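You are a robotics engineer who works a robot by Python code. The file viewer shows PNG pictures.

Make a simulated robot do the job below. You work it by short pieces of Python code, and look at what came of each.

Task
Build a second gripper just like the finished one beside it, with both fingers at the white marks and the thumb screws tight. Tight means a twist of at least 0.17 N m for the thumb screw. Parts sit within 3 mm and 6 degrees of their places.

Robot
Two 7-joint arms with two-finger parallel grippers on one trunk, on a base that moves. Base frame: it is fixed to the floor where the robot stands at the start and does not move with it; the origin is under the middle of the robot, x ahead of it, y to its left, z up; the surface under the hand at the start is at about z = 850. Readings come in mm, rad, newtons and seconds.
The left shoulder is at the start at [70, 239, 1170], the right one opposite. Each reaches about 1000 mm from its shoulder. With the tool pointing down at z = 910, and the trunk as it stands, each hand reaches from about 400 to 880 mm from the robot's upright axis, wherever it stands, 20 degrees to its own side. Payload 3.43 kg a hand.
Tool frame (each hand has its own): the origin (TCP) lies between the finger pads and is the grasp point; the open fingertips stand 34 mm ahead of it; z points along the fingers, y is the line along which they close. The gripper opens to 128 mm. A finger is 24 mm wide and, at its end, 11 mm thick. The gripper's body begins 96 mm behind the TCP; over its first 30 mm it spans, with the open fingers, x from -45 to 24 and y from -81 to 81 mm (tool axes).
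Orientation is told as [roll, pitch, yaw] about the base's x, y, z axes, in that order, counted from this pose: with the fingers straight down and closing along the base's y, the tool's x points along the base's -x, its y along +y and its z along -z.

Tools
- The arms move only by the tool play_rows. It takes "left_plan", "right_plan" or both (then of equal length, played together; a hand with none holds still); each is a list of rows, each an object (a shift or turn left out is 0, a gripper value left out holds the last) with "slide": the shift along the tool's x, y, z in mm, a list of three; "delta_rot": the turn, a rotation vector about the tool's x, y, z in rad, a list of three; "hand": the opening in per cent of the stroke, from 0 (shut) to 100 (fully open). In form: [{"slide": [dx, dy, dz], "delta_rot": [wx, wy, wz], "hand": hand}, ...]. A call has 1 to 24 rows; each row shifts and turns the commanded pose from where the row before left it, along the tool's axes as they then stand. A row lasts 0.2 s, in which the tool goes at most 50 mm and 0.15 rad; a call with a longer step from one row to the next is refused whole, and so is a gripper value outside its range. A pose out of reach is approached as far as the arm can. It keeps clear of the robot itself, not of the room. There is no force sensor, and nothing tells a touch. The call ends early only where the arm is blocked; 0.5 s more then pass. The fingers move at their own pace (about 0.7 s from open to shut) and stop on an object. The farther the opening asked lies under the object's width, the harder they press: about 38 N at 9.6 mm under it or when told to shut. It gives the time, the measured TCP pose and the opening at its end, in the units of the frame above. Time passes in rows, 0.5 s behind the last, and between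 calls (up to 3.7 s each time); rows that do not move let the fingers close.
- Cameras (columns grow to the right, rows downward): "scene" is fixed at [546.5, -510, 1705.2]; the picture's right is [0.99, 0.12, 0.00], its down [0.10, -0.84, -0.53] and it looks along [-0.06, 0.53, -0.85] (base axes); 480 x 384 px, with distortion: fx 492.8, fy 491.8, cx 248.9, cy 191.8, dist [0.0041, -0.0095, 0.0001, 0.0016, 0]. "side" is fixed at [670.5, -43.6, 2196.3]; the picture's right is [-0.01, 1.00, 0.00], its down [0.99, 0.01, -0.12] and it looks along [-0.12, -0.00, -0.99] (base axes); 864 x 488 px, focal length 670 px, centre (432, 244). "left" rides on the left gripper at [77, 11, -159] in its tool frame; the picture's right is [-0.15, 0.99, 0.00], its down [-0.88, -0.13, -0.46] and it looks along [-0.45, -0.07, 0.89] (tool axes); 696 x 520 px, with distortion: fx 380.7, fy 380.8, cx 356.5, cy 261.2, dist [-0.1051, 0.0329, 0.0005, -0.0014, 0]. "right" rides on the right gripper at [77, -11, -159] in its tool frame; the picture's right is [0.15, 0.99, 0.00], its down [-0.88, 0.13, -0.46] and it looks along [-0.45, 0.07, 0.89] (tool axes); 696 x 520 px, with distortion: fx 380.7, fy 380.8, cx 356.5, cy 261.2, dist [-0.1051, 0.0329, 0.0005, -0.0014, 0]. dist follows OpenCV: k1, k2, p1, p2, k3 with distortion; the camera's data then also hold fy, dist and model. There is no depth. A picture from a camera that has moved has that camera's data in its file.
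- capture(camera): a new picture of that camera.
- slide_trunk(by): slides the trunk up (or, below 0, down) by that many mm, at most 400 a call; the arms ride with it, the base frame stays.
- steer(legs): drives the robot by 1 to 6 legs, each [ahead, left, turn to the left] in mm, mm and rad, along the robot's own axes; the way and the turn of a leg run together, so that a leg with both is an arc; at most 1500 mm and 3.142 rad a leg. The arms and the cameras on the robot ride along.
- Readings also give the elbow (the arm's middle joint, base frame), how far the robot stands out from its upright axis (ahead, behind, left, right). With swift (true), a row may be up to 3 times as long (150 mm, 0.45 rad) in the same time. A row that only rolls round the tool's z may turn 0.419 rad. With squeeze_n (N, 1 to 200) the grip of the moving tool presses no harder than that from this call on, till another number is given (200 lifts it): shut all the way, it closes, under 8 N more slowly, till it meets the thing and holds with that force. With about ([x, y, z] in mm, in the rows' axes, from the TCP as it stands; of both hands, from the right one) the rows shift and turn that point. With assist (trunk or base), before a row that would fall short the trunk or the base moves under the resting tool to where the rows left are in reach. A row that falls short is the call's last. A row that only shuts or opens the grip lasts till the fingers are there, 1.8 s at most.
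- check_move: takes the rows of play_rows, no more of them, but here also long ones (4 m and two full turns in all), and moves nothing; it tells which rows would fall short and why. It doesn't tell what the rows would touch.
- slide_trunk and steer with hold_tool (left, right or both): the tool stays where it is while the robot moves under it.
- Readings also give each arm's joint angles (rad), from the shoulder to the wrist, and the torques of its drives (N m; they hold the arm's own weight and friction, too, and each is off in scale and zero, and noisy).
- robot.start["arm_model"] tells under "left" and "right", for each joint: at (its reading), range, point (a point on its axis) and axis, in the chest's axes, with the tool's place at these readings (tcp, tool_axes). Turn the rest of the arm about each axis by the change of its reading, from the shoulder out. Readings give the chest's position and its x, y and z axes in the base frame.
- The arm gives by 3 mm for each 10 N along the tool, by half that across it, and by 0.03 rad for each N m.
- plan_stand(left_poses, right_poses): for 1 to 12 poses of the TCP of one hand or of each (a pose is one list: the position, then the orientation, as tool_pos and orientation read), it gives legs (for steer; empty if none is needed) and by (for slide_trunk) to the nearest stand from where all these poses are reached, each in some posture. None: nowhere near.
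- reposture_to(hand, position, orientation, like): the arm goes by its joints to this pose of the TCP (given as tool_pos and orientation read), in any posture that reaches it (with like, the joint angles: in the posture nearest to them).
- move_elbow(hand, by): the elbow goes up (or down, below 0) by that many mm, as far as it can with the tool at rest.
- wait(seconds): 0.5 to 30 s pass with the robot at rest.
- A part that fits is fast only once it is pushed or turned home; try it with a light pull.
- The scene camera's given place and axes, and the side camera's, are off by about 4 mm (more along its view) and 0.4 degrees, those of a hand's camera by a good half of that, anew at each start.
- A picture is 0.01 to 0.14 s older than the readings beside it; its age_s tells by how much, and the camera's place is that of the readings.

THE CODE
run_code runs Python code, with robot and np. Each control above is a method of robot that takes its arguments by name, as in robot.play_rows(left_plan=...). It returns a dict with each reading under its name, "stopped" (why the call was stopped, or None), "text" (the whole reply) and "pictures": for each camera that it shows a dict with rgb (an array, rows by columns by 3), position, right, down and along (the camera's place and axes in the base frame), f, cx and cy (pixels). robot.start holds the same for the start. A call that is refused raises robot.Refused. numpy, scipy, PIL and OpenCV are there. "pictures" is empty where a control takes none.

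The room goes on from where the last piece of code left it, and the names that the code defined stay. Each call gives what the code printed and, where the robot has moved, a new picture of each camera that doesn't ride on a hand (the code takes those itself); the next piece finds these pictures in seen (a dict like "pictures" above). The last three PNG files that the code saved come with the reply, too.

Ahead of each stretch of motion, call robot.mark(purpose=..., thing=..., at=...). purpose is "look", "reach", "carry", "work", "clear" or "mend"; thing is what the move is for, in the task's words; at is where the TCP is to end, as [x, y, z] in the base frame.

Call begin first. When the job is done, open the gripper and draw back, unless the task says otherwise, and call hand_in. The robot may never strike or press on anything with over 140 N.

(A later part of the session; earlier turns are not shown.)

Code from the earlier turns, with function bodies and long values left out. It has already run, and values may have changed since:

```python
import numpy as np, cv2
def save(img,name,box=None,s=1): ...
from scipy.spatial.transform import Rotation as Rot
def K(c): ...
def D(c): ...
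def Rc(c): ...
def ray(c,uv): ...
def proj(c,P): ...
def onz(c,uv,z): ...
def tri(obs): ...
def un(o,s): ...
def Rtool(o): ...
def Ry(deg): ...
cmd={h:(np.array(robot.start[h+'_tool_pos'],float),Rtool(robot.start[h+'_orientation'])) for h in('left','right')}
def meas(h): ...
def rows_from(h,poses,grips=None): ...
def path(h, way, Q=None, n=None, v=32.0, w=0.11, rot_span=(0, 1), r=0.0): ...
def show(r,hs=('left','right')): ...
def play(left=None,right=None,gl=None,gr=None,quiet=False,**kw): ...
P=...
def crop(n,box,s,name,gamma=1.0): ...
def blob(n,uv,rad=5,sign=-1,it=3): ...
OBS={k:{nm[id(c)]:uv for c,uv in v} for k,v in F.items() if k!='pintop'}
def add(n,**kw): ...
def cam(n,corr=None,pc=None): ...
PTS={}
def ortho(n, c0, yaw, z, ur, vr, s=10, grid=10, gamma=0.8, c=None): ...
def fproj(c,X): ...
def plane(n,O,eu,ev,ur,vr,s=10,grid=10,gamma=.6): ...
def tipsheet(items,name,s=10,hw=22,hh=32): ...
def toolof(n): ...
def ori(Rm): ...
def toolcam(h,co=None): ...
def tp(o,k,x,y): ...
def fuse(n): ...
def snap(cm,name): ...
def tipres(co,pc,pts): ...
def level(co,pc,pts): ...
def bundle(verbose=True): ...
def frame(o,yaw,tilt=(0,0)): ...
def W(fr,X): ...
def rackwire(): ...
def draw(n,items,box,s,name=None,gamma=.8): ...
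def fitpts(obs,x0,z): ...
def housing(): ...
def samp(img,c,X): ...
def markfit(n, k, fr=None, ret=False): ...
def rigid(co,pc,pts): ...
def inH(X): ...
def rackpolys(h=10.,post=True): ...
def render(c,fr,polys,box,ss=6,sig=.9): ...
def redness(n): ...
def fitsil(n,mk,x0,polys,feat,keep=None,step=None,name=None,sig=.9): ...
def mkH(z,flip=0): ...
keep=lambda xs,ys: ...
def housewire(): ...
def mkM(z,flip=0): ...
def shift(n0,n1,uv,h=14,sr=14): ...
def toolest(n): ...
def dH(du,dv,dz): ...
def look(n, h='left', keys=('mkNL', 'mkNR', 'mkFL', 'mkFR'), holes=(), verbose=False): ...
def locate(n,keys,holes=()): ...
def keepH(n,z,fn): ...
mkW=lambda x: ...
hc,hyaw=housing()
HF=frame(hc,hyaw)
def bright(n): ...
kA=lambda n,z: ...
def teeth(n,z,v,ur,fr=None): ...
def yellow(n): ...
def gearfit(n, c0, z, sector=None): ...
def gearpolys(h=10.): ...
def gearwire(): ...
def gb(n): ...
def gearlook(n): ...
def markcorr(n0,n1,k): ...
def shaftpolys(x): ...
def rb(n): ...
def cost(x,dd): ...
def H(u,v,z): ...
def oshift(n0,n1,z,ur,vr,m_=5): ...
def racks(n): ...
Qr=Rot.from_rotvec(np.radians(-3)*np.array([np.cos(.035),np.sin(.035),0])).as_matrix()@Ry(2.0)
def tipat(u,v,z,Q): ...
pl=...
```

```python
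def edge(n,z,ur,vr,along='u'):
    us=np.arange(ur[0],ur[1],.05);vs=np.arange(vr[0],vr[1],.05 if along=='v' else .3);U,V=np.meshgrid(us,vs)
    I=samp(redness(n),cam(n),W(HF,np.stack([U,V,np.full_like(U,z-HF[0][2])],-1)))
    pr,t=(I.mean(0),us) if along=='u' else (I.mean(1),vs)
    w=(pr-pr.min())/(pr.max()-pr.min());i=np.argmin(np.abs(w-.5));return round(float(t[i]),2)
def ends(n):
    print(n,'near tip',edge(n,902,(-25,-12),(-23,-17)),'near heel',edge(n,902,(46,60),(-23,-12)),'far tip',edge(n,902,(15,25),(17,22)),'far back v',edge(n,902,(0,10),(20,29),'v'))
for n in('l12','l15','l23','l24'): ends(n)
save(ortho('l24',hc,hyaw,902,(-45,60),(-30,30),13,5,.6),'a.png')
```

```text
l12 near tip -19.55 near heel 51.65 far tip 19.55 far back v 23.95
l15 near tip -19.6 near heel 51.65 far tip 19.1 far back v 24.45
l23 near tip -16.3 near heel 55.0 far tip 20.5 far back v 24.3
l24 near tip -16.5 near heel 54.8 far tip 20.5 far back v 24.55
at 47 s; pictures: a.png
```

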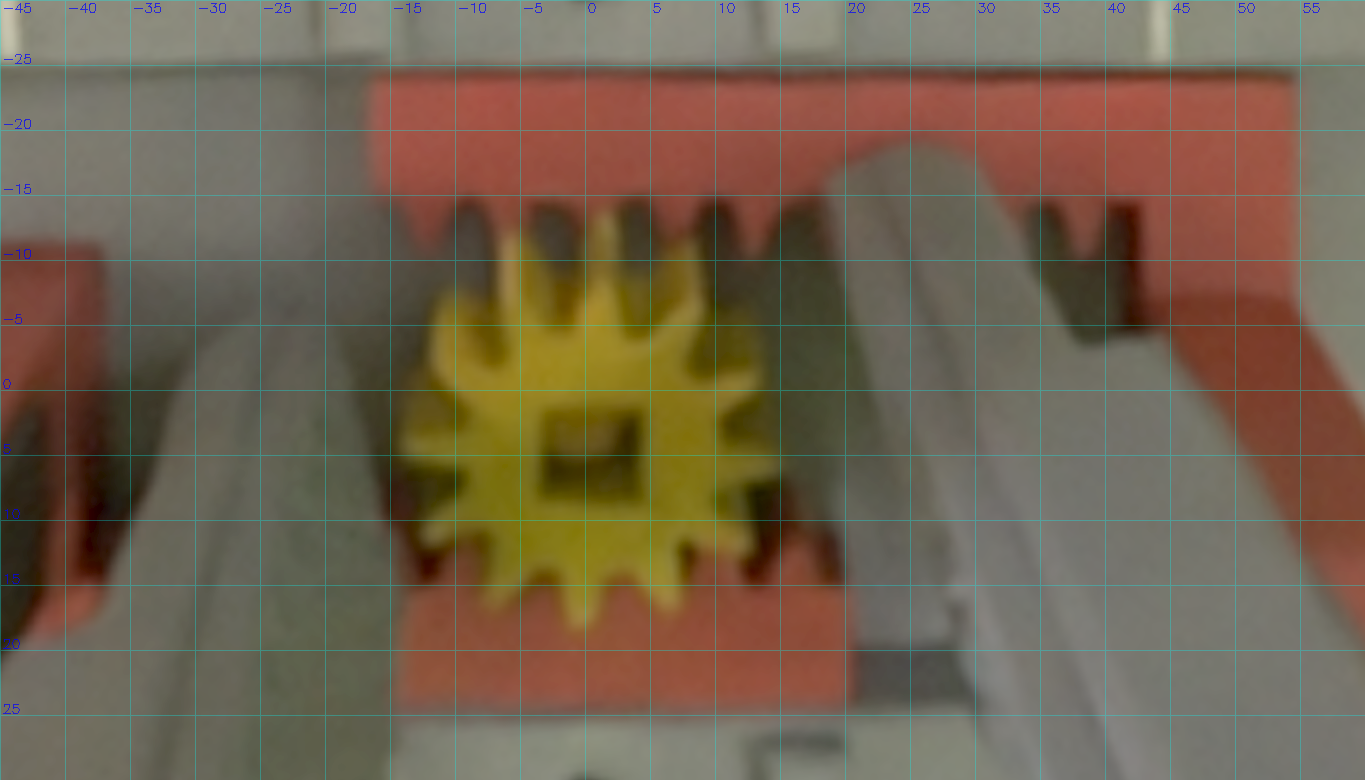

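```python
pl=[tipat(2.0-d,-1.8,36.8,Qr) for d in(.8,1.8,2.7,3.4,3.8)]
r=play(pl)
look('l25',keys=('mkNL','mkNR'),holes=('holeN','holeF'));ends('l25')
save(ortho('l25',hc,hyaw,902,(-45,60),(-30,30),13,5,.6),'a.png')
```

```text
left t 48.4 pos [620.5 -60.6 941.9] ori [-3.04 -0.17  2.12] w 37.2 err [-0.18  0.6   2.17] rerr [-0.03 -0.17  0.12] 
  q [ 1.61  0.15 -1.59  1.47 -1.53  1.51 -1.79] tau [23.37 -2.01 10.75 -1.92  0.15 -0.03  0.05]
l25 pc [ 0.16 -0.29  0.75 -0.04  0.03 -0.11] res [ 0.18  0.08  0.06  0.01  0.21  0.11 -0.5  -0.25] tool [620.75 -60.07 941.21] inH [ 1.19 -2.45 38.23] [-2.97 -0.08  1.95]
l25 near tip -19.3 near heel 51.85 far tip 20.3 far back v 24.5
at 48 s; pictures: scene, side, a.png
```

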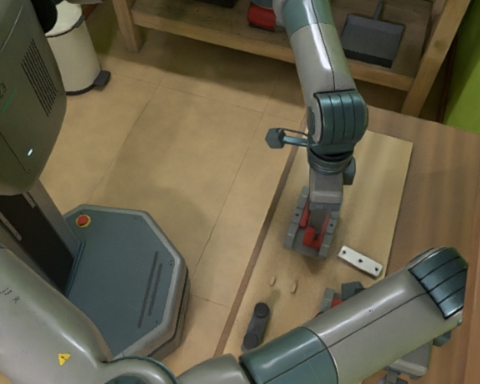

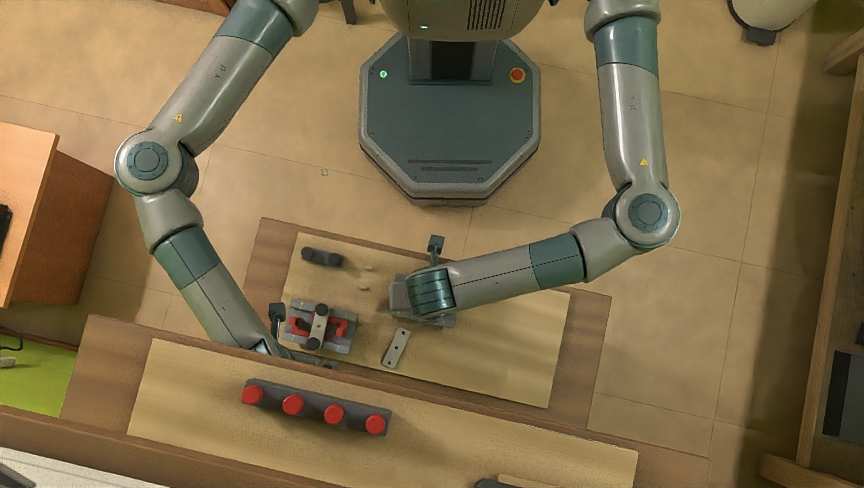

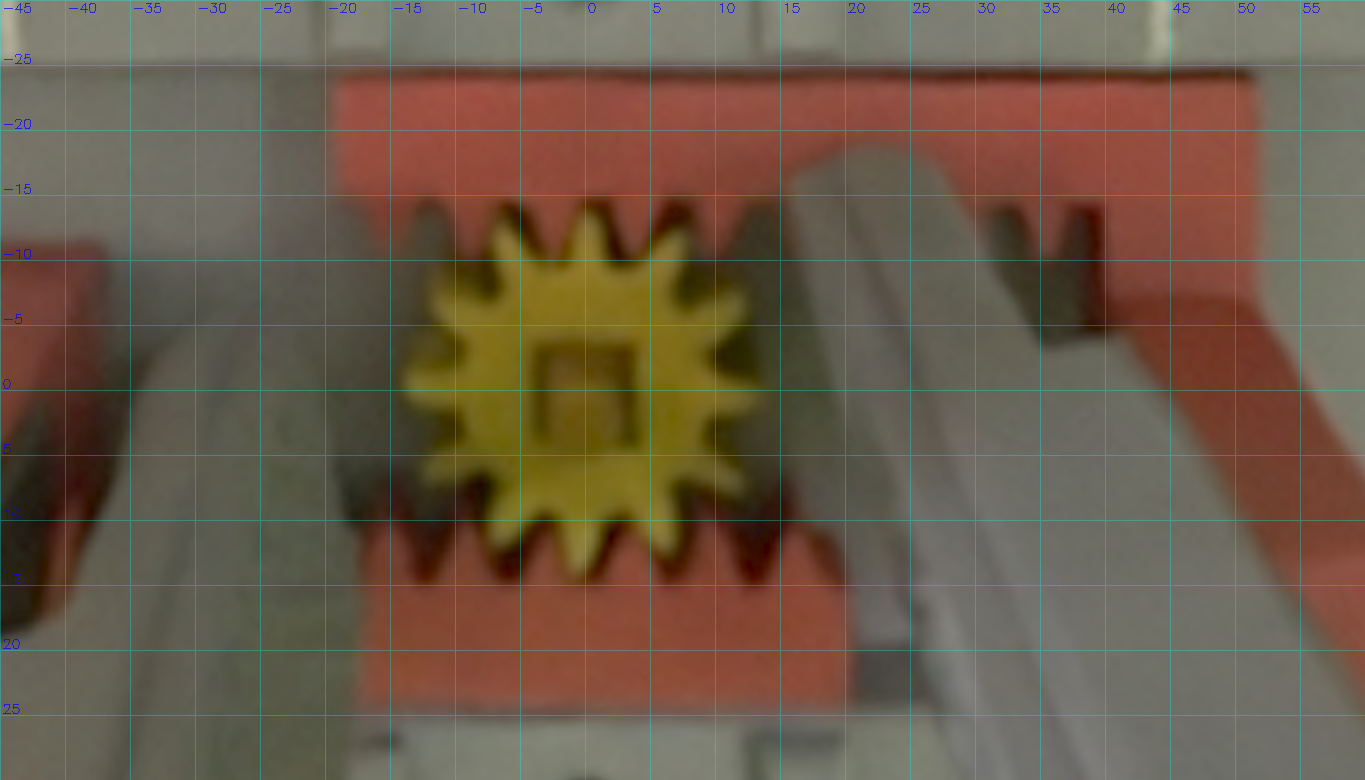

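```python
sc=(PTS['strN']+PTS['strF']+PTS['strM'])/3;d=PTS['strF']-PTS['strN'];syaw=np.degrees(np.arctan2(d[1],d[0]));print(sc,syaw)
p0,Q=cmd['left']
Qp=Rtool([np.radians(-22),0,np.radians(-12)])
first=[(p0+[0,0,3],Q),(p0+[0,0,10],Q)]
keepcmd=cmd['left'];cmd['left']=first[-1]
pl=first+path('left',[[p0[0],p0[1],1020],[650,80,1015],[665,150,995]],Qp,n=11,r=25,rot_span=(.3,1))
cmd['left']=keepcmd
g=np.array([sc[0],sc[1],902.])
pr=path('right',[[738,-200,978],[g[0],g[1],968],g],Ry(syaw),n=13,r=30,rot_span=(.1,.7))
pr=[cmd['right']]*7+pr;pl=pl+[pl[-1]]*(len(pr)-len(pl))
for (a,A),(b,B) in zip(pl,pr): print(a,b)
print(robot.check_move(left_plan=rows_from('left',pl),right_plan=rows_from('right',pr))['text'])
```

```text
[ 713.96 -116.64  865.8 ] -24.659840865776218
[620.68 -61.2  942.73] [ 734.9 -294.9  970.6]
[620.68 -61.2  949.73] [ 734.9 -294.9  970.6]
[620.68 -61.2  965.65] [ 734.9 -294.9  970.6]
[620.68 -61.2  987.22] [ 734.9 -294.9  970.6]
[ 621.7   -56.32 1012.14] [ 734.9 -294.9  970.6]
[ 627.22  -29.73 1018.89] [ 734.9 -294.9  970.6]
[ 633.51    0.6  1017.81] [ 734.9 -294.9  970.6]
[ 639.94   31.56 1016.72] [ 735.26 -283.78  971.47]
[ 646.24   61.89 1015.53] [ 735.74 -269.1   972.61]
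[ 652.18   90.1  1011.61] [ 736.32 -251.5   973.98]
[ 657.43  114.69 1005.09] [ 736.97 -231.64  975.53]
[661.79 135.01 999.28] [ 736.63 -210.12  976.57]
[665. 150. 995.] [ 733.69 -187.81  976.05]
[665. 150. 995.] [ 728.12 -165.76  973.89]
[665. 150. 995.] [ 721.92 -144.25  971.26]
[665. 150. 995.] [ 716.5  -125.45  963.07]
[665. 150. 995.] [ 714.12 -117.21  945.52]
[665. 150. 995.] [ 713.96 -116.64  927.89]
[665. 150. 995.] [ 713.96 -116.64  913.16]
[665. 150. 995.] [ 713.96 -116.64  902.  ]
every row is in reach
at 48 s; pictures: scene, side
```

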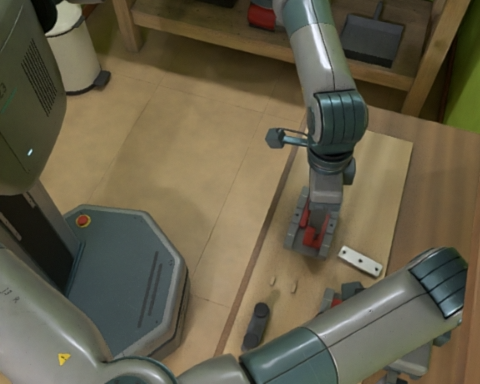

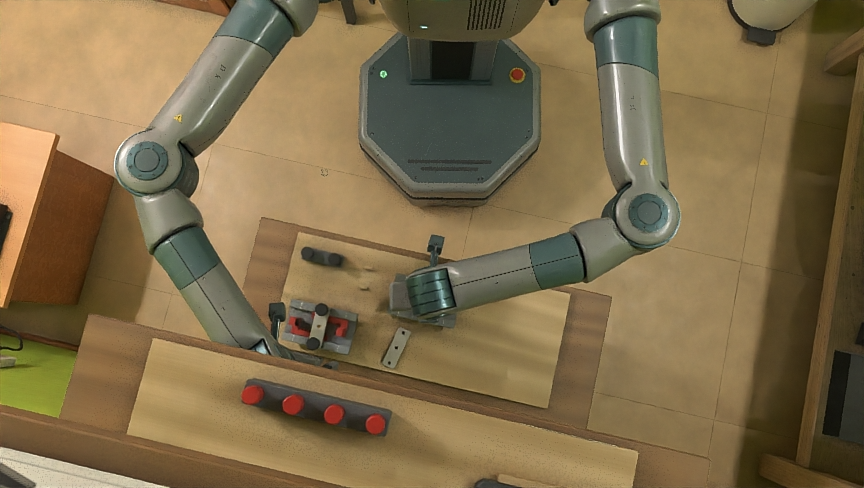

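```python
robot.mark(purpose='reach',thing='cover strip (right hand), as the left hand draws back',at=list(map(float,g)))
r=play(pl,pr,gr=[None]*7+[42]+[None]*12)
snap('right','r2');snap('left','l26');print(P['r2']['tool'][0])
save(P['r2']['rgb'],'r.png',None,2);save(P['l26']['rgb'],'l.png',None,2)
```

```text
left t 53.6 pos [665.1 149.7 994.8] ori [-22.17  -0.17 -11.8 ] w 37.2 err [ 0.1 -0.3 -0.2] rerr [-0.21 -0.13  0.2 ] 
  q [ 1.52  0.63 -1.37  1.5  -1.32  1.5  -2.48] tau [24.87 -1.18 12.07 -1.6   0.29 -0.27  0.1 ]
right t 53.6 pos [ 714.3 -116.6  902.4] ori [  0.06   0.06 -24.52] w 41.6 err [0.34 0.04 0.4 ] rerr [0.08 0.03 0.14] 
  q [ 1.58  0.38 -1.68  1.31 -1.54  1.47 -1.79] tau [22.87  0.5   4.71  0.04 -0.08  0.24  0.18]
[ 714.59 -116.57  901.6 ]
at 54 s; pictures: scene, side, r.png, l.png
```

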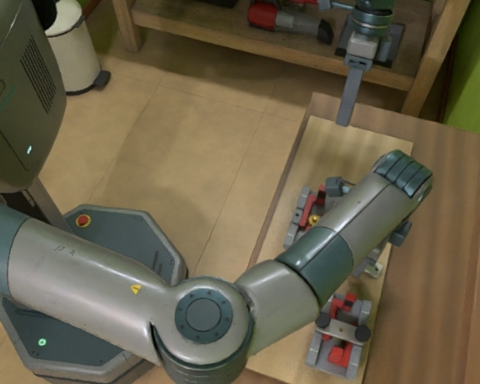

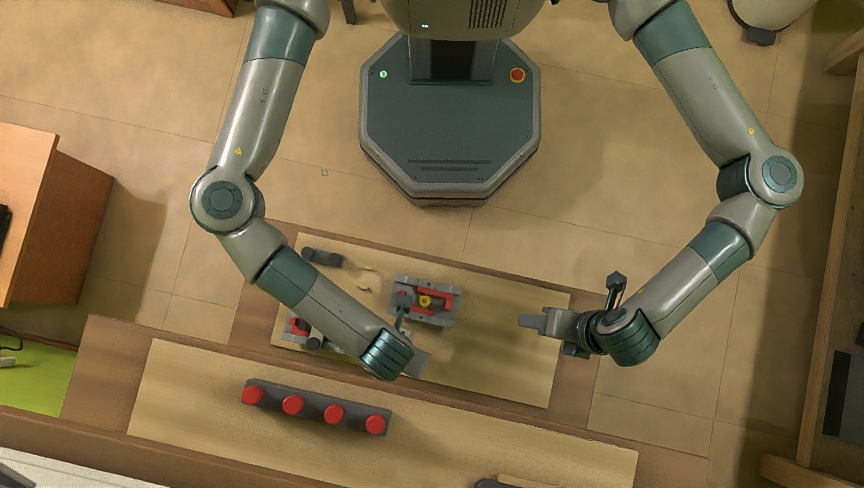

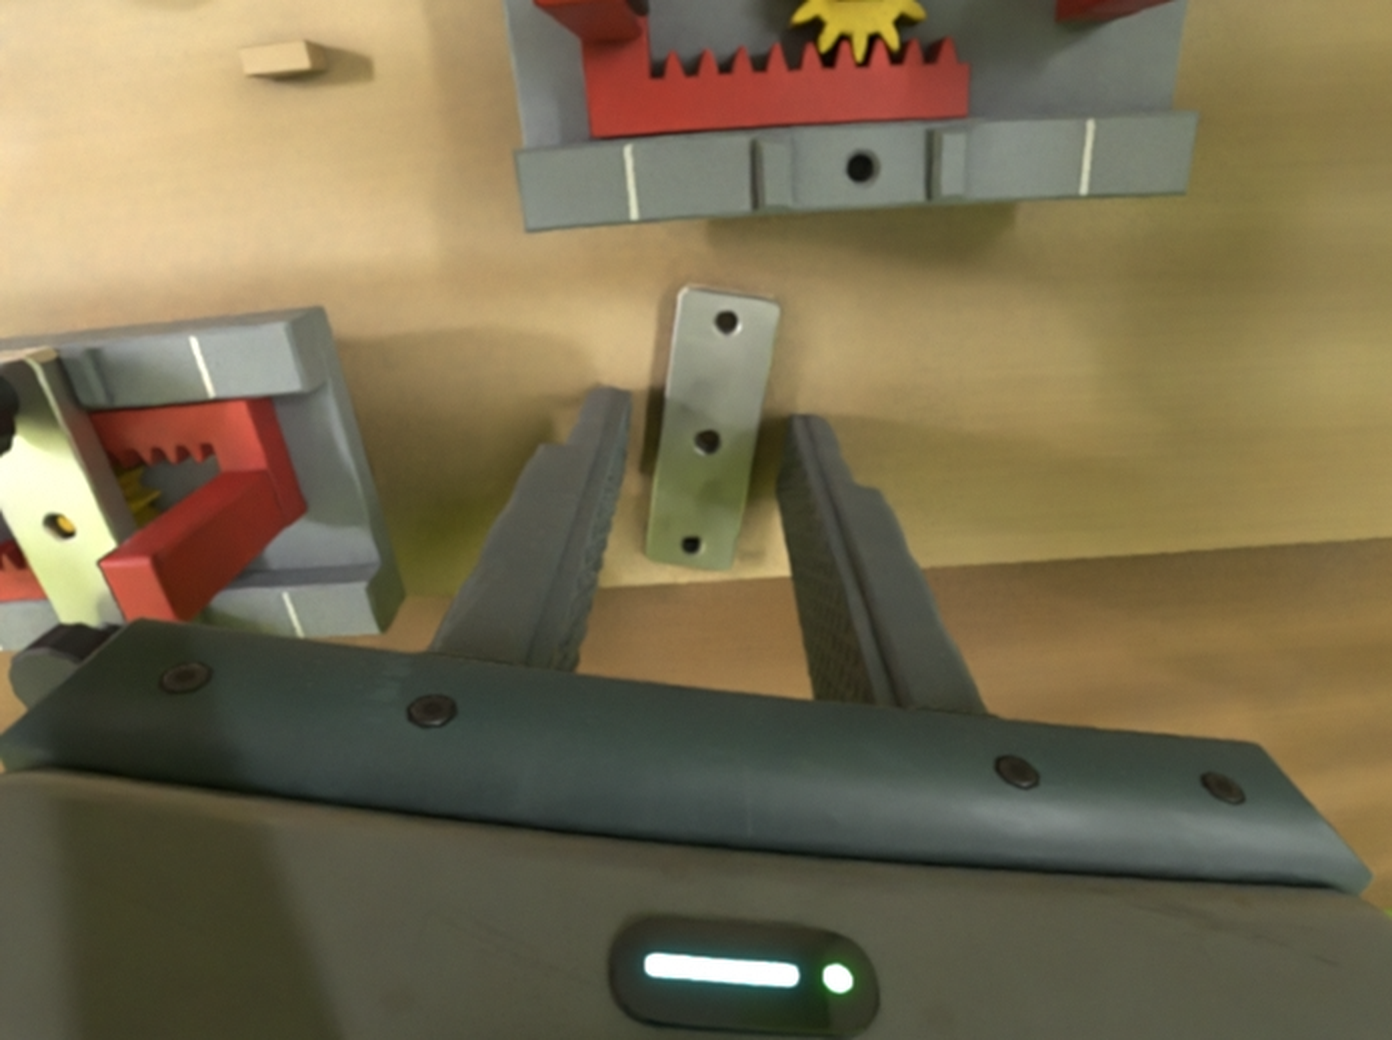

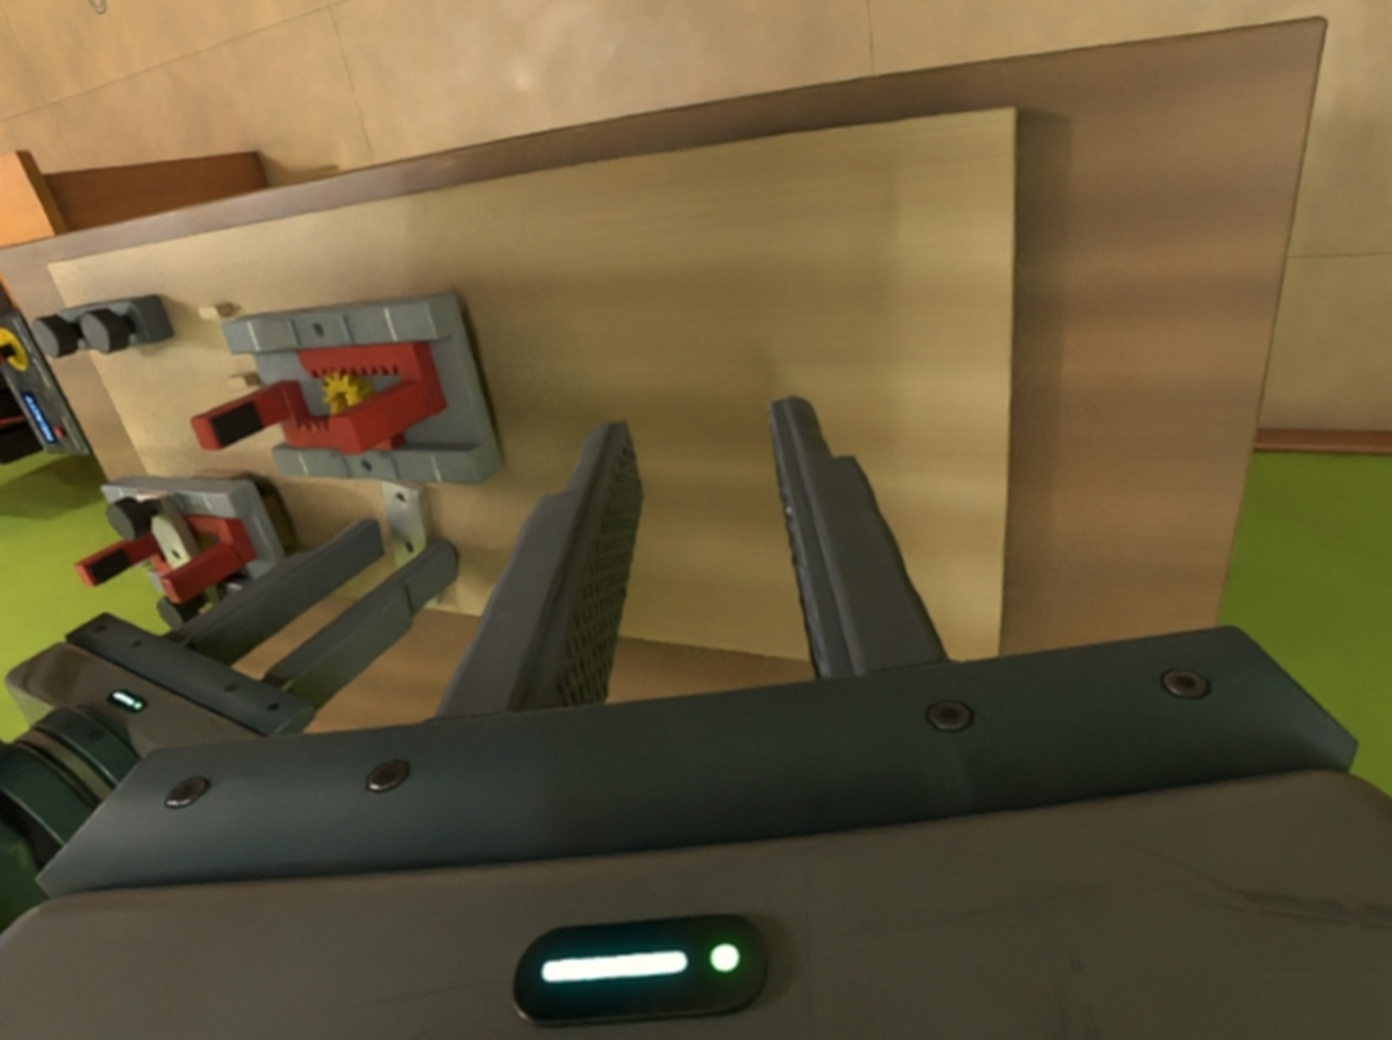

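```python
locate('r2',('mkFL','mkFR','mmNR'),('holeF','strN','strM','strF'))
locate('l26',('mkNL','mkNR','mkFR'),())
for n in('l13','l14'): pass
# keep the fit small: drop the many near-identical pictures
for k in OBS:
    for n in ['l%d'%i for i in(7,8,12,16,17,18,19,20,21,22,23,24,25)]: OBS[k].pop(n,None)
bundle(['mkNL','mkNR','mkFL','mkFR','holeN','holeF','strN','strM','strF','mmNR','scrA','scrB'])
hc,hyaw=housing();HF=frame(hc,hyaw);print(hc,hyaw)
p,Rm=toolest('r2');print(p,ori(Rm))
for k in('strN','strM','strF'): print(k,Rm.T@(PTS[k]-p))
for k in('holeN','holeF'): print(k,inH(PTS[k]))
teeth('r2',902,13,(-38,19))
draw('l26',[(mkH(902)([0,0,0]),gearwire(),(0,255,255))],(130,160,230,230),12,'a.png',.7)
save(ortho('r2',hc,hyaw,902,(-60,60),(0,42),13,5,.8),'b.png')
save(ortho('r2',PTS['strM'],syaw,865.8,(-20,20),(-48,48),12,5,.8),'c.png')
```

```text
r2 pc [-1.21 -0.97 -0.16  0.03 -0.09 -0.1 ] res [-0.43 -0.13  0.16  0.01  0.2  -0.42 -0.18 -0.07  0.13  0.62 -0.34 -0.09  0.52  0.13] tool [ 713.51 -117.23  901.34] inH [-34.86 100.37  -1.63] [  0.17   0.06 -24.56]
l26 pc [ 1.13 -0.82  0.44 -0.11 -0.14 -0.05] res [-0.15 -0.02  0.17  0.2   0.13 -0.31] tool [665.06 151.55 993.09] inH [217.39  -4.3   90.12] [-21.97  -0.05 -11.88]
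left [ 2.31  0.9  -1.29 -0.03 -0.22  0.08]
right [ 1.17  1.76  2.03  0.35 -0.13 -0.08]
side [ 0.38 -1.26 -2.09 -0.01  0.1  -0.18]
scene [ 2.88  2.23  0.33  0.07 -0.46  0.06]
l0 [0.09 0.3  0.14 0.08 0.03 0.07]
l1 [ 0.05 -0.28  0.14  0.03 -0.02  0.01]
l10 [-0.04  0.39  0.19  0.05  0.03 -0.05]
l11 [-0.37  0.09 -0.07  0.01  0.05 -0.05]
l15 [ 0.3  -0.48 -0.15 -0.05 -0.02 -0.04]
l2 [ 0.03 -0.14 -0.03 -0.02 -0.03  0.04]
l26 [ 0.74 -0.52  0.23 -0.09 -0.16 -0.05]
l3 [ 0.35  0.21 -0.63 -0.01  0.02 -0.03]
l4 [-0.86  0.12  0.33  0.09  0.08  0.01]
l5 [ 0.33  0.11 -0.33 -0.08 -0.05  0.02]
l6 [-0.1   0.25 -0.14  0.03  0.    0.05]
l9 [-0.69 -0.28 -0.09 -0.07  0.01  0.04]
r0 [ 0.14  0.01 -0.1   0.02 -0.03  0.04]
r1 [ 0.42  0.16  0.34 -0.   -0.01 -0.02]
r2 [-0.44 -0.5  -0.38 -0.03  0.01 -0.03]
holeN [591.09 -54.61 902.32] s0:0.1 c0:0.2 l0:0.3 r0:0.2 l5:0.1 l6:0.3 l10:0.3 l11:0.2 l15:0.0
holeF [654.71 -68.33 902.59] s0:0.1 c0:0.4 l0:0.3 r0:0.6 l1:0.2 l3:0.2 l9:0.2 l11:0.3 l15:0.2 r2:0.2
strN [ 684.46 -102.79  866.37] s0:0.2 c0:0.3 l0:0.2 r0:0.7 r1:0.2 l1:0.1 l3:0.3 l4:0.3 l9:0.2 r2:0.4
strM [ 713.98 -116.33  866.46] s0:0.2 c0:0.2 l0:0.2 r0:0.5 r1:0.1 l1:0.3 l9:0.1 r2:0.3
strF [ 743.48 -129.98  866.34] s0:0.2 c0:0.2 l0:0.2 r0:0.2 r1:0.2 l1:0.1 r2:0.3
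scrA [ 531.85 -292.4   894.61] s0:0.0 c0:0.2 r0:0.1
scrB [ 543.39 -238.75  894.25] s0:0.1 c0:0.2 r0:0.1
mkNL [582.07 -97.85 903.49] s0:0.1 c0:0.4 l0:0.5 r0:0.5 l5:0.2 l6:0.2 l10:0.3 l11:0.0 l15:0.2 l26:0.1
mkNR [600.75 -11.66 903.56] s0:0.6 c0:0.5 l0:0.1 r0:0.9 l1:0.3 l5:0.5 l6:0.2 l9:0.2 l10:0.2 l11:0.2 l15:0.1 l26:0.3
mkFL [ 645.32 -111.56  903.5 ] s0:0.9 c0:0.1 l0:0.3 r0:0.5 r1:0.1 l5:0.4 l6:0.4 r2:0.4
mkFR [664.05 -25.38 903.58] s0:0.4 c0:0.3 l0:0.3 r0:0.4 l1:0.5 l3:0.1 l4:0.8 l9:0.1 l10:0.2 l11:0.4 r2:0.0 l26:0.5
mmNR [ 652.2  -212.47  903.5 ] r1:0.2 r0:0.1 c0:0.3 s0:0.4 l0:0.8 l5:0.8 r2:0.3
[623.05 -61.61 903.53] -12.246911104609637
[ 713.79 -116.85  901.67] [  0.03   0.1  -24.54]
strN [32.45  0.58 35.36]
strM [-0.02  0.53 35.22]
strF [-32.54   0.36  35.28]
holeN [  0.06 -32.71  -1.22]
holeF [ 0.16 32.37 -0.94]
r2 teeth [-34.07 -27.67 -21.51 -15.22  -8.94  -0.71   9.94  16.28] gap offset [0.48 0.6  0.48 0.49 0.48 2.43 0.51 0.57] mean 0.50
at 54 s; pictures: a.png, b.png, c.png
```

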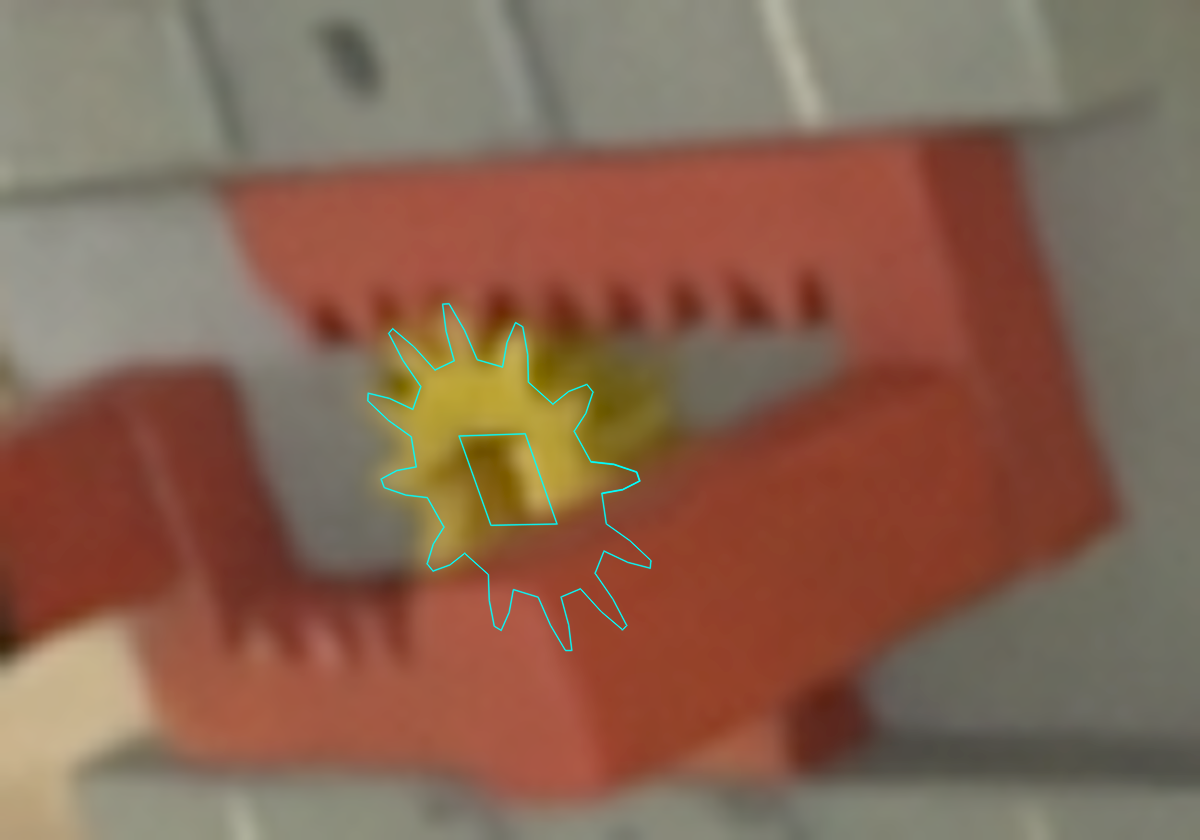

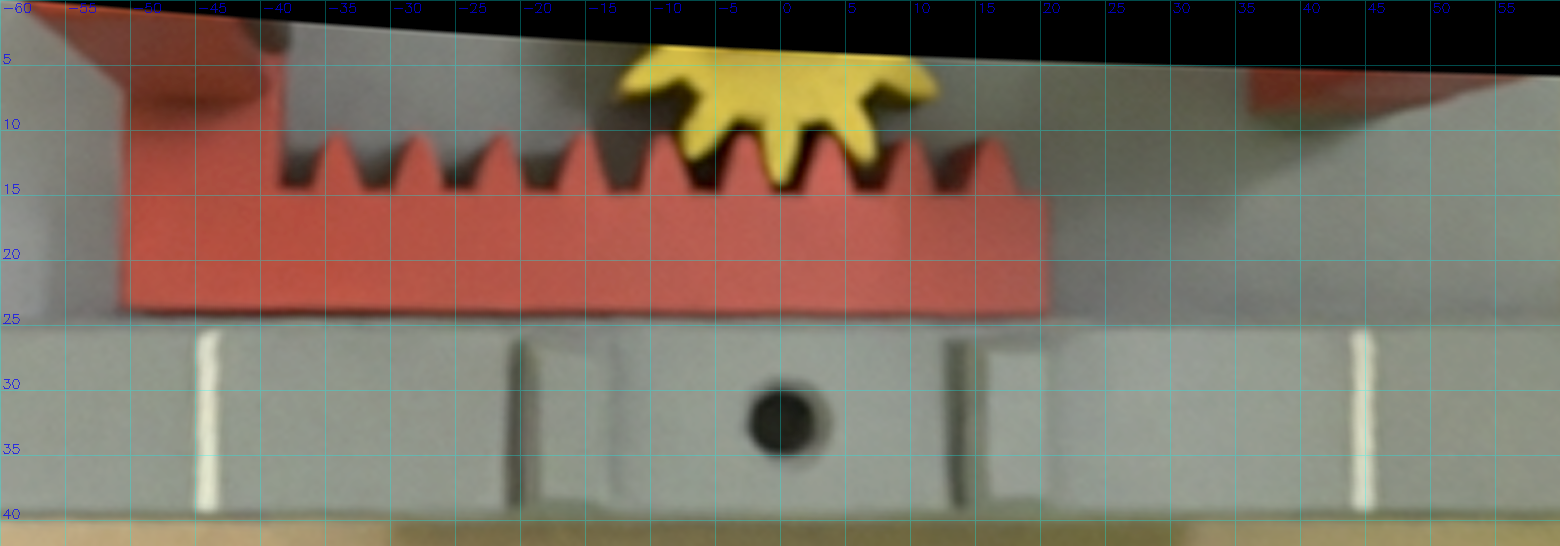

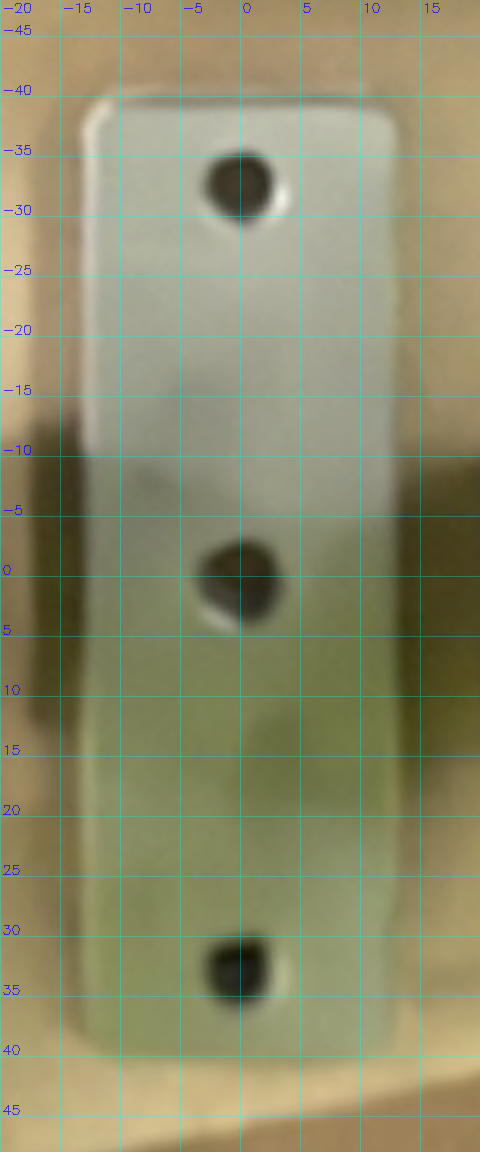

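```python
p0,Q=cmd['right'];q=p0+Q@np.array([0,.5,4.3])
r=play(right=[((p0+q)/2,Q),(q,Q),(q,Q)],gr=[None,None,0],squeeze_n=25)
snap('right','r3');locate('r3',('mkFL','mkFR','mmNR'),('holeF',))
p,Rm=toolest('r3');print('strip top below tcp',p[2]-866.4)
print([Rm.T@(onz(cam('r3'),blob('r3',fproj(cam('r3'),PTS[k])[0],9),866.4)-p) for k in('strN','strM','strF')])
crop('r3',(280,120,430,300),5,'a.png')
assert 23<r['right_grip_width']<28
t=H(0,0,47.5)
robot.mark(purpose='carry',thing='cover strip onto the base',at=list(map(float,H(0,0,38))))
pr=path('right',[[q[0],q[1],966],H(0,50,68),H(0,0,68),t],Ry(hyaw-.1),n=13,r=24,rot_span=(.15,.6))
for a,A in pr: print(inH(a))
r=play(right=pr)
snap('right','r4');crop('r4',(220,120,490,320),5.5,'b.png',.8)
```

```text
right t 55.4 pos [ 712.9 -117.3  897.2] ori [ -0.06   0.06 -24.52] w 25.1 err [-1.27 -1.12 -0.5 ] rerr [-0.03  0.08  0.14] 
  q [ 1.58  0.37 -1.68  1.3  -1.54  1.46 -1.78] tau [22.03 -0.75  4.31  0.42 -0.04  0.25  0.16]
r3 pc [ 0.09 -0.53  0.48 -0.04 -0.05 -0.08] res [-0.29 -0.03  0.02  0.23  0.17 -0.05  0.13 -0.19] tool [ 712.99 -116.7   896.98] inH [-34.75  99.58  -6.55] [ -0.04   0.1  -24.57]
strip top below tcp 30.58462615208873
[array([31.61,  0.15, 30.64]), array([-0.8 ,  0.28, 30.58]), array([-33.08,   0.09,  30.52])]
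[-34.   100.62   2.71]
[-34.   100.62  13.98]
[-34.   100.62  27.5 ]
[-33.88 100.44  42.74]
[-30.32  95.14  57.59]
[-21.69  82.28  64.39]
[-12.03  67.8   66.04]
[-4.49 52.38 67.27]
[-0.68 36.38 67.89]
[ 0.   21.16 67.89]
[-0.    8.24 64.45]
[-0.    1.31 55.89]
[ 0.   0.  47.5]
right t 58.6 pos [621.  -60.1 950.9] ori [ -0.17  -0.17 -12.43] w 25.1 err [-2.05  1.51 -0.13] rerr [-0.2  -0.13 -0.09] 
  q [ 1.66  0.38 -1.66  1.64 -1.5   1.51 -1.67] tau [21.11  0.25  5.05  0.47 -0.14  0.15  0.21]
at 59 s; pictures: scene, side, a.png, b.png
```

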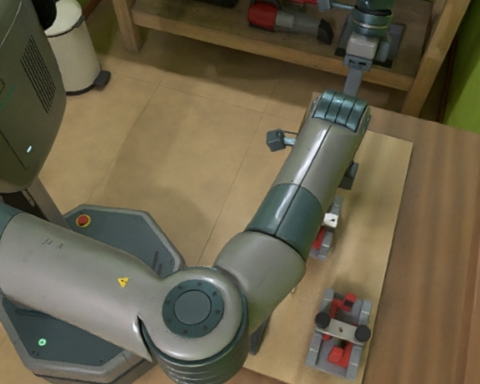

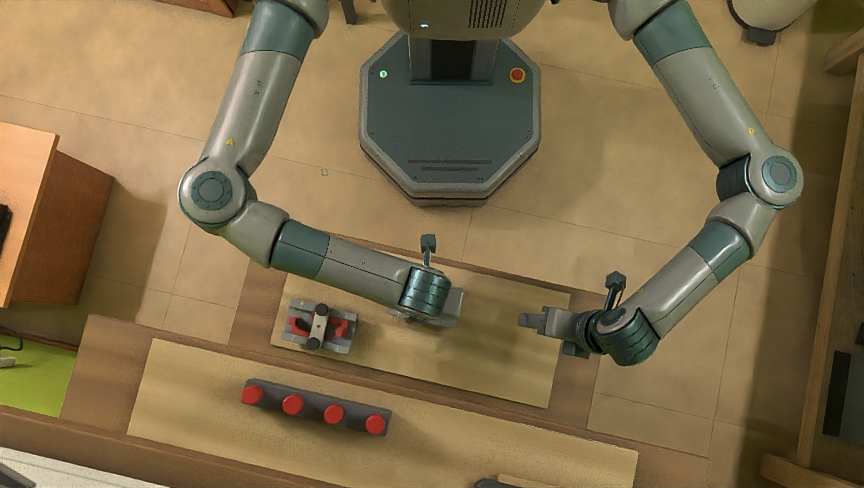

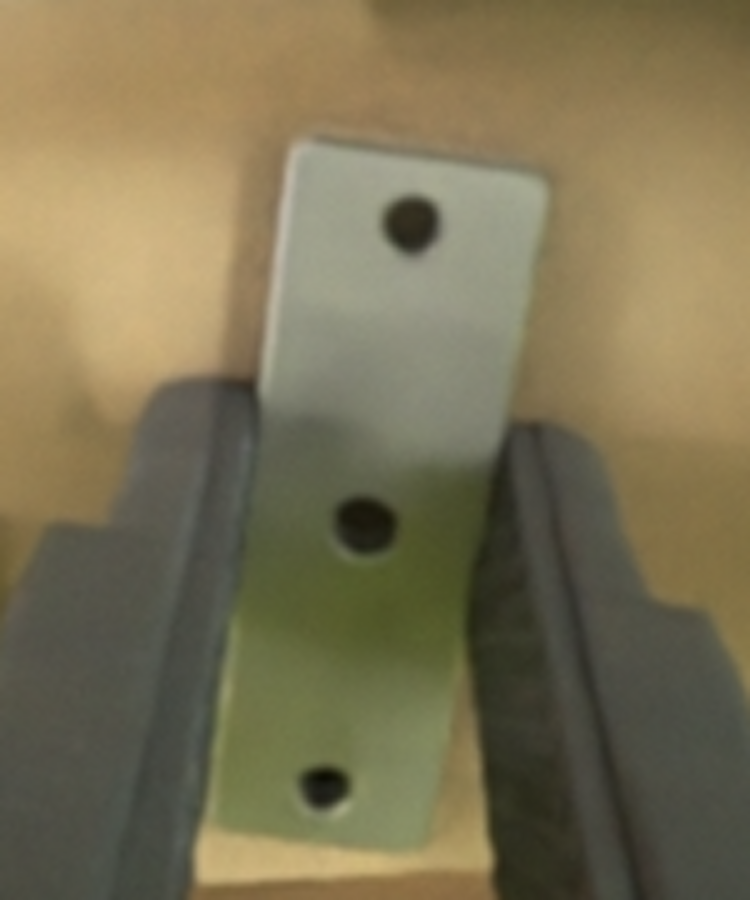

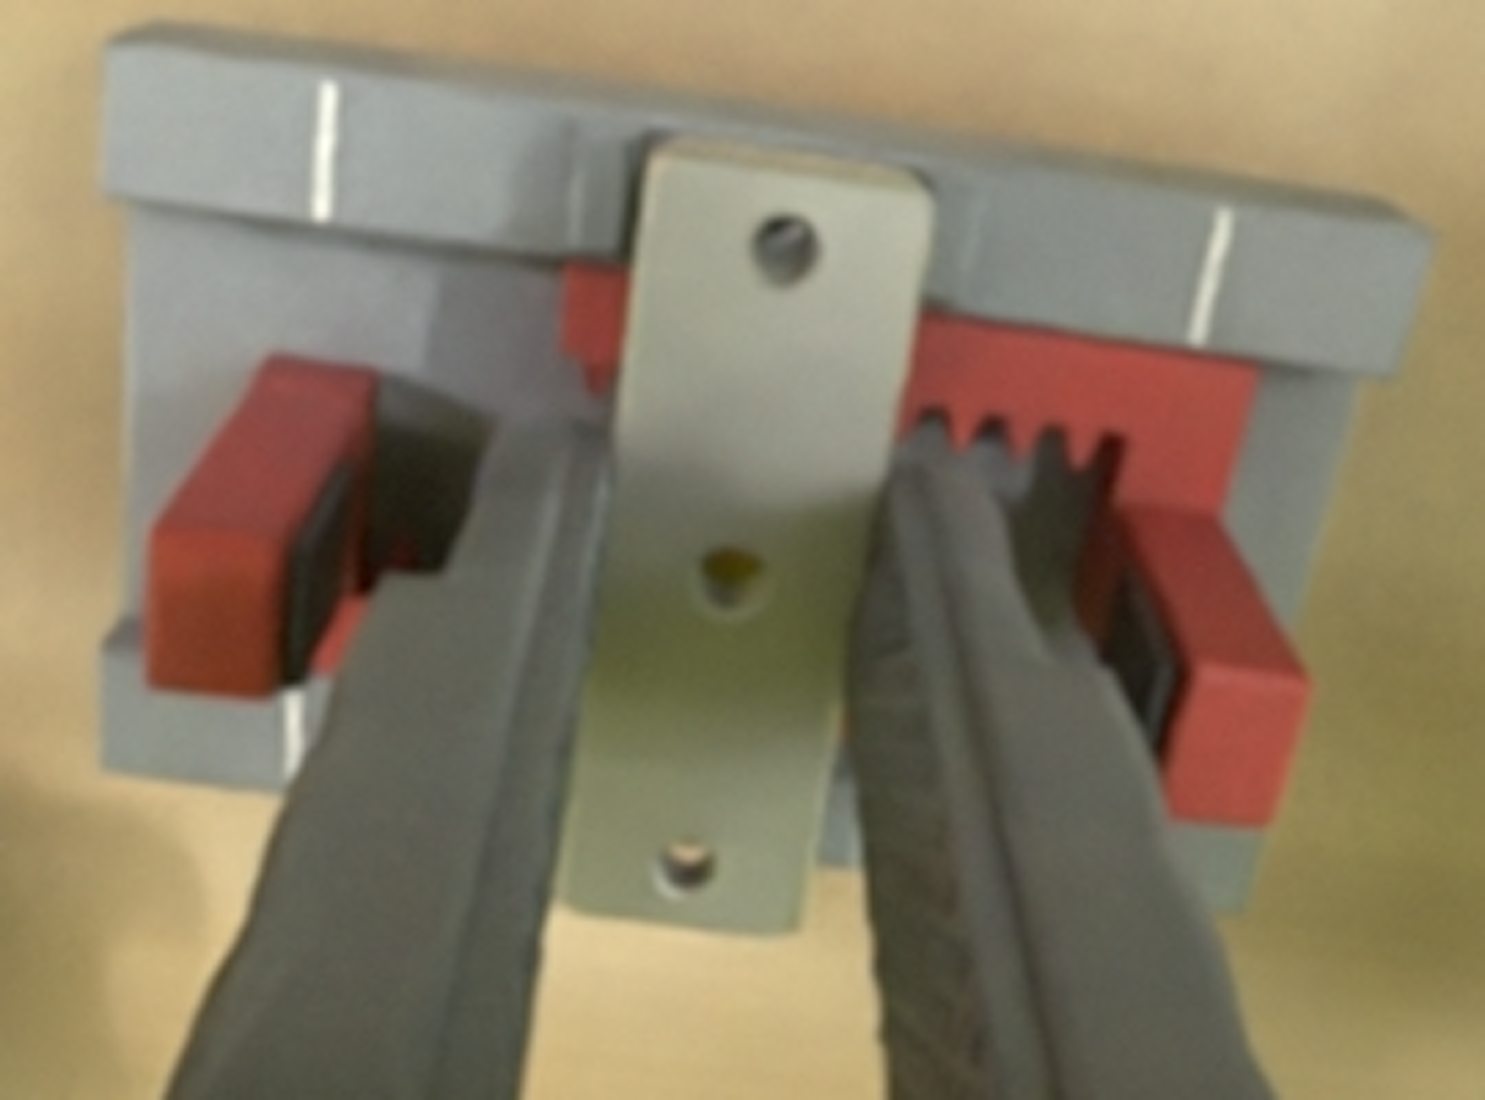

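```python
locate('r4',('mkNL','mkNR'),())
K4=un((220,120),5.5);K3=un((280,120),5)
print('holes r3',K3(411,223),K3(365,524),K3(324,788));print('holes r4',K4(786,247),K4(733,577),K4(688,866))
print('corner shifts',shift('r3','r4',(341,150),7,4),shift('r3','r4',(387,156),7,4),shift('r3','r4',(364,288),7,4))
def stripstate(n):
    p,Rm=toolest(n);X=np.array([inH(p+Rm@np.array(x)) for x in([31.65,.15,30.6],[-.8,.25,30.6],[-33.1,.1,30.6])])
    print(n,'strip holes in base',X[0],X[1],X[2],'cmd',inH(cmd['right'][0]))
stripstate('r4')
snap('left','l27');crop('l27',(90,130,270,260),8,'a.png',.8)
```

```text
r4 pc [ 0.05  0.16 -0.41  0.01  0.01 -0.06] res [-0.07 -0.18  0.07  0.19] tool [621.48 -60.89 951.69] inH [ 0.37 -1.69 48.16] [ -0.19  -0.18 -12.5 ]
holes r3 (361.8, 164.2) (352.6, 224.4) (344.4, 277.2)
holes r4 (362.5, 164.5) (352.8636363636364, 224.5) (344.6818181818182, 277.0454545454545)
corner shifts [0.73 0.08] [ 0.19 -0.69] [-2.24  0.77]
r4 strip holes in base [  0.56 -33.24  17.46] [ 0.52 -0.79 17.56] [ 0.22 31.51 17.66] cmd [ 0.   0.  47.5]
at 59 s; pictures: a.png
```

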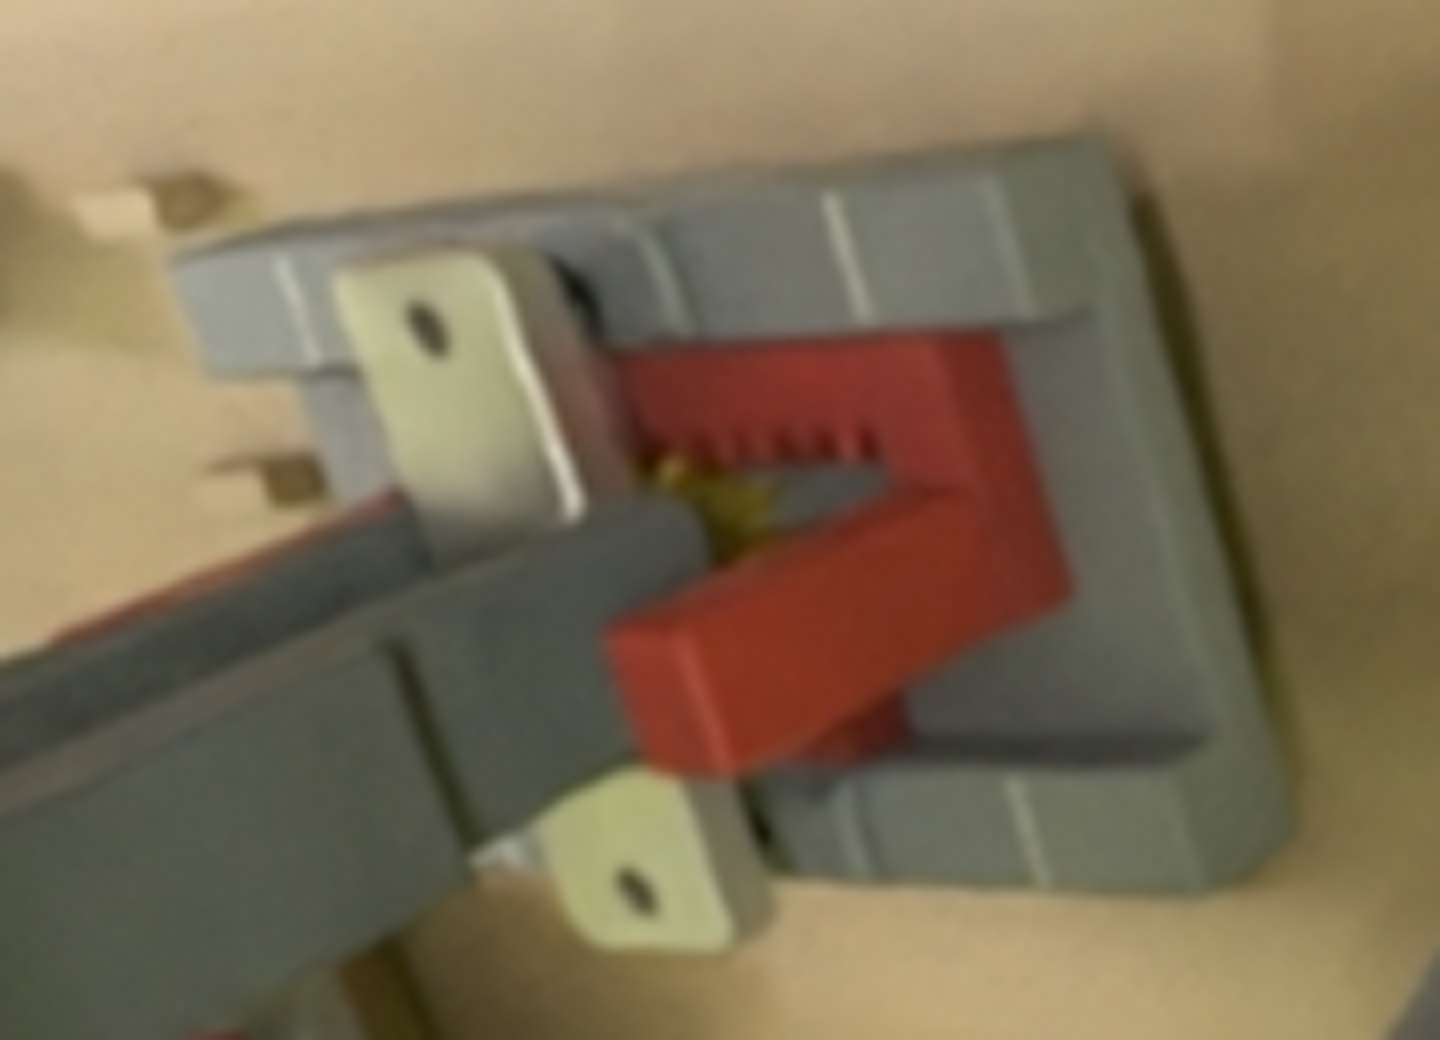

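```python
def leftcheck(n,z):
    locate(n,('mkNL','mkNR','mkFR'),())
    for v in(-32.5,32.5):
        uv=blob(n,fproj(cam(n),H(0,v,z))[0],4.5);print('  left cam: hole at',inH(onz(cam(n),uv,HF[0][2]+z)))
    for k in OBS: OBS[k].pop(n,None)
leftcheck('l27',17.5)
Q=Ry(hyaw+.1)
r=play(right=[(H(-.1,.2,46),Q),(H(-.1,.2,44.6),Q)])
look('r5','right',keys=('mkNL','mkNR'));stripstate('r5')
snap('left','l28');leftcheck('l28',inH(toolest('r5')[0])[2]-30.6)
```

```text
l27 pc [ 0.93  0.63  0.25  0.05 -0.09 -0.05] res [-0.15 -0.39  0.11  0.35  0.16  0.1 ] tool [664.8  150.62 993.14] inH [216.25  -4.22  89.61] [-22.05  -0.18 -11.84]
  left cam: hole at [  0.49 -32.64  17.5 ]
  left cam: hole at [-0.15 32.67 17.5 ]
right t 59.3 pos [621.8 -61.7 950.4] ori [ -0.17   0.06 -11.97] w 25.1 err [-1.42  0.05  2.27] rerr [-0.16  0.09  0.17] 
  q [ 1.66  0.38 -1.66  1.64 -1.5   1.51 -1.69] tau [21.33 -1.05  5.03  0.3  -0.16  0.15  0.05]
r5 pc [-0.38  0.07 -0.12  0.01  0.05 -0.06] res [-0.02 -0.18 -0.02  0.19] tool [622.29 -61.77 950.03] inH [-0.32 -0.7  46.5 ] [ -0.23  -0.01 -12.05]
r5 strip holes in base [ -0.4  -32.35  15.89] [-0.19  0.1  15.9 ] [-0.23 32.4  15.91] cmd [-0.1  0.2 44.6]
l28 pc [ 0.92  0.57  0.32  0.05 -0.09 -0.04] res [-0.15 -0.26  0.21  0.28  0.07  0.04] tool [664.84 150.54 993.01] inH [216.19  -4.16  89.47] [-22.05  -0.18 -11.82]
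  left cam: hole at [ -0.18 -31.77  15.9 ]
  left cam: hole at [ 0.   33.25 15.9 ]
at 59 s; pictures: scene, side
```

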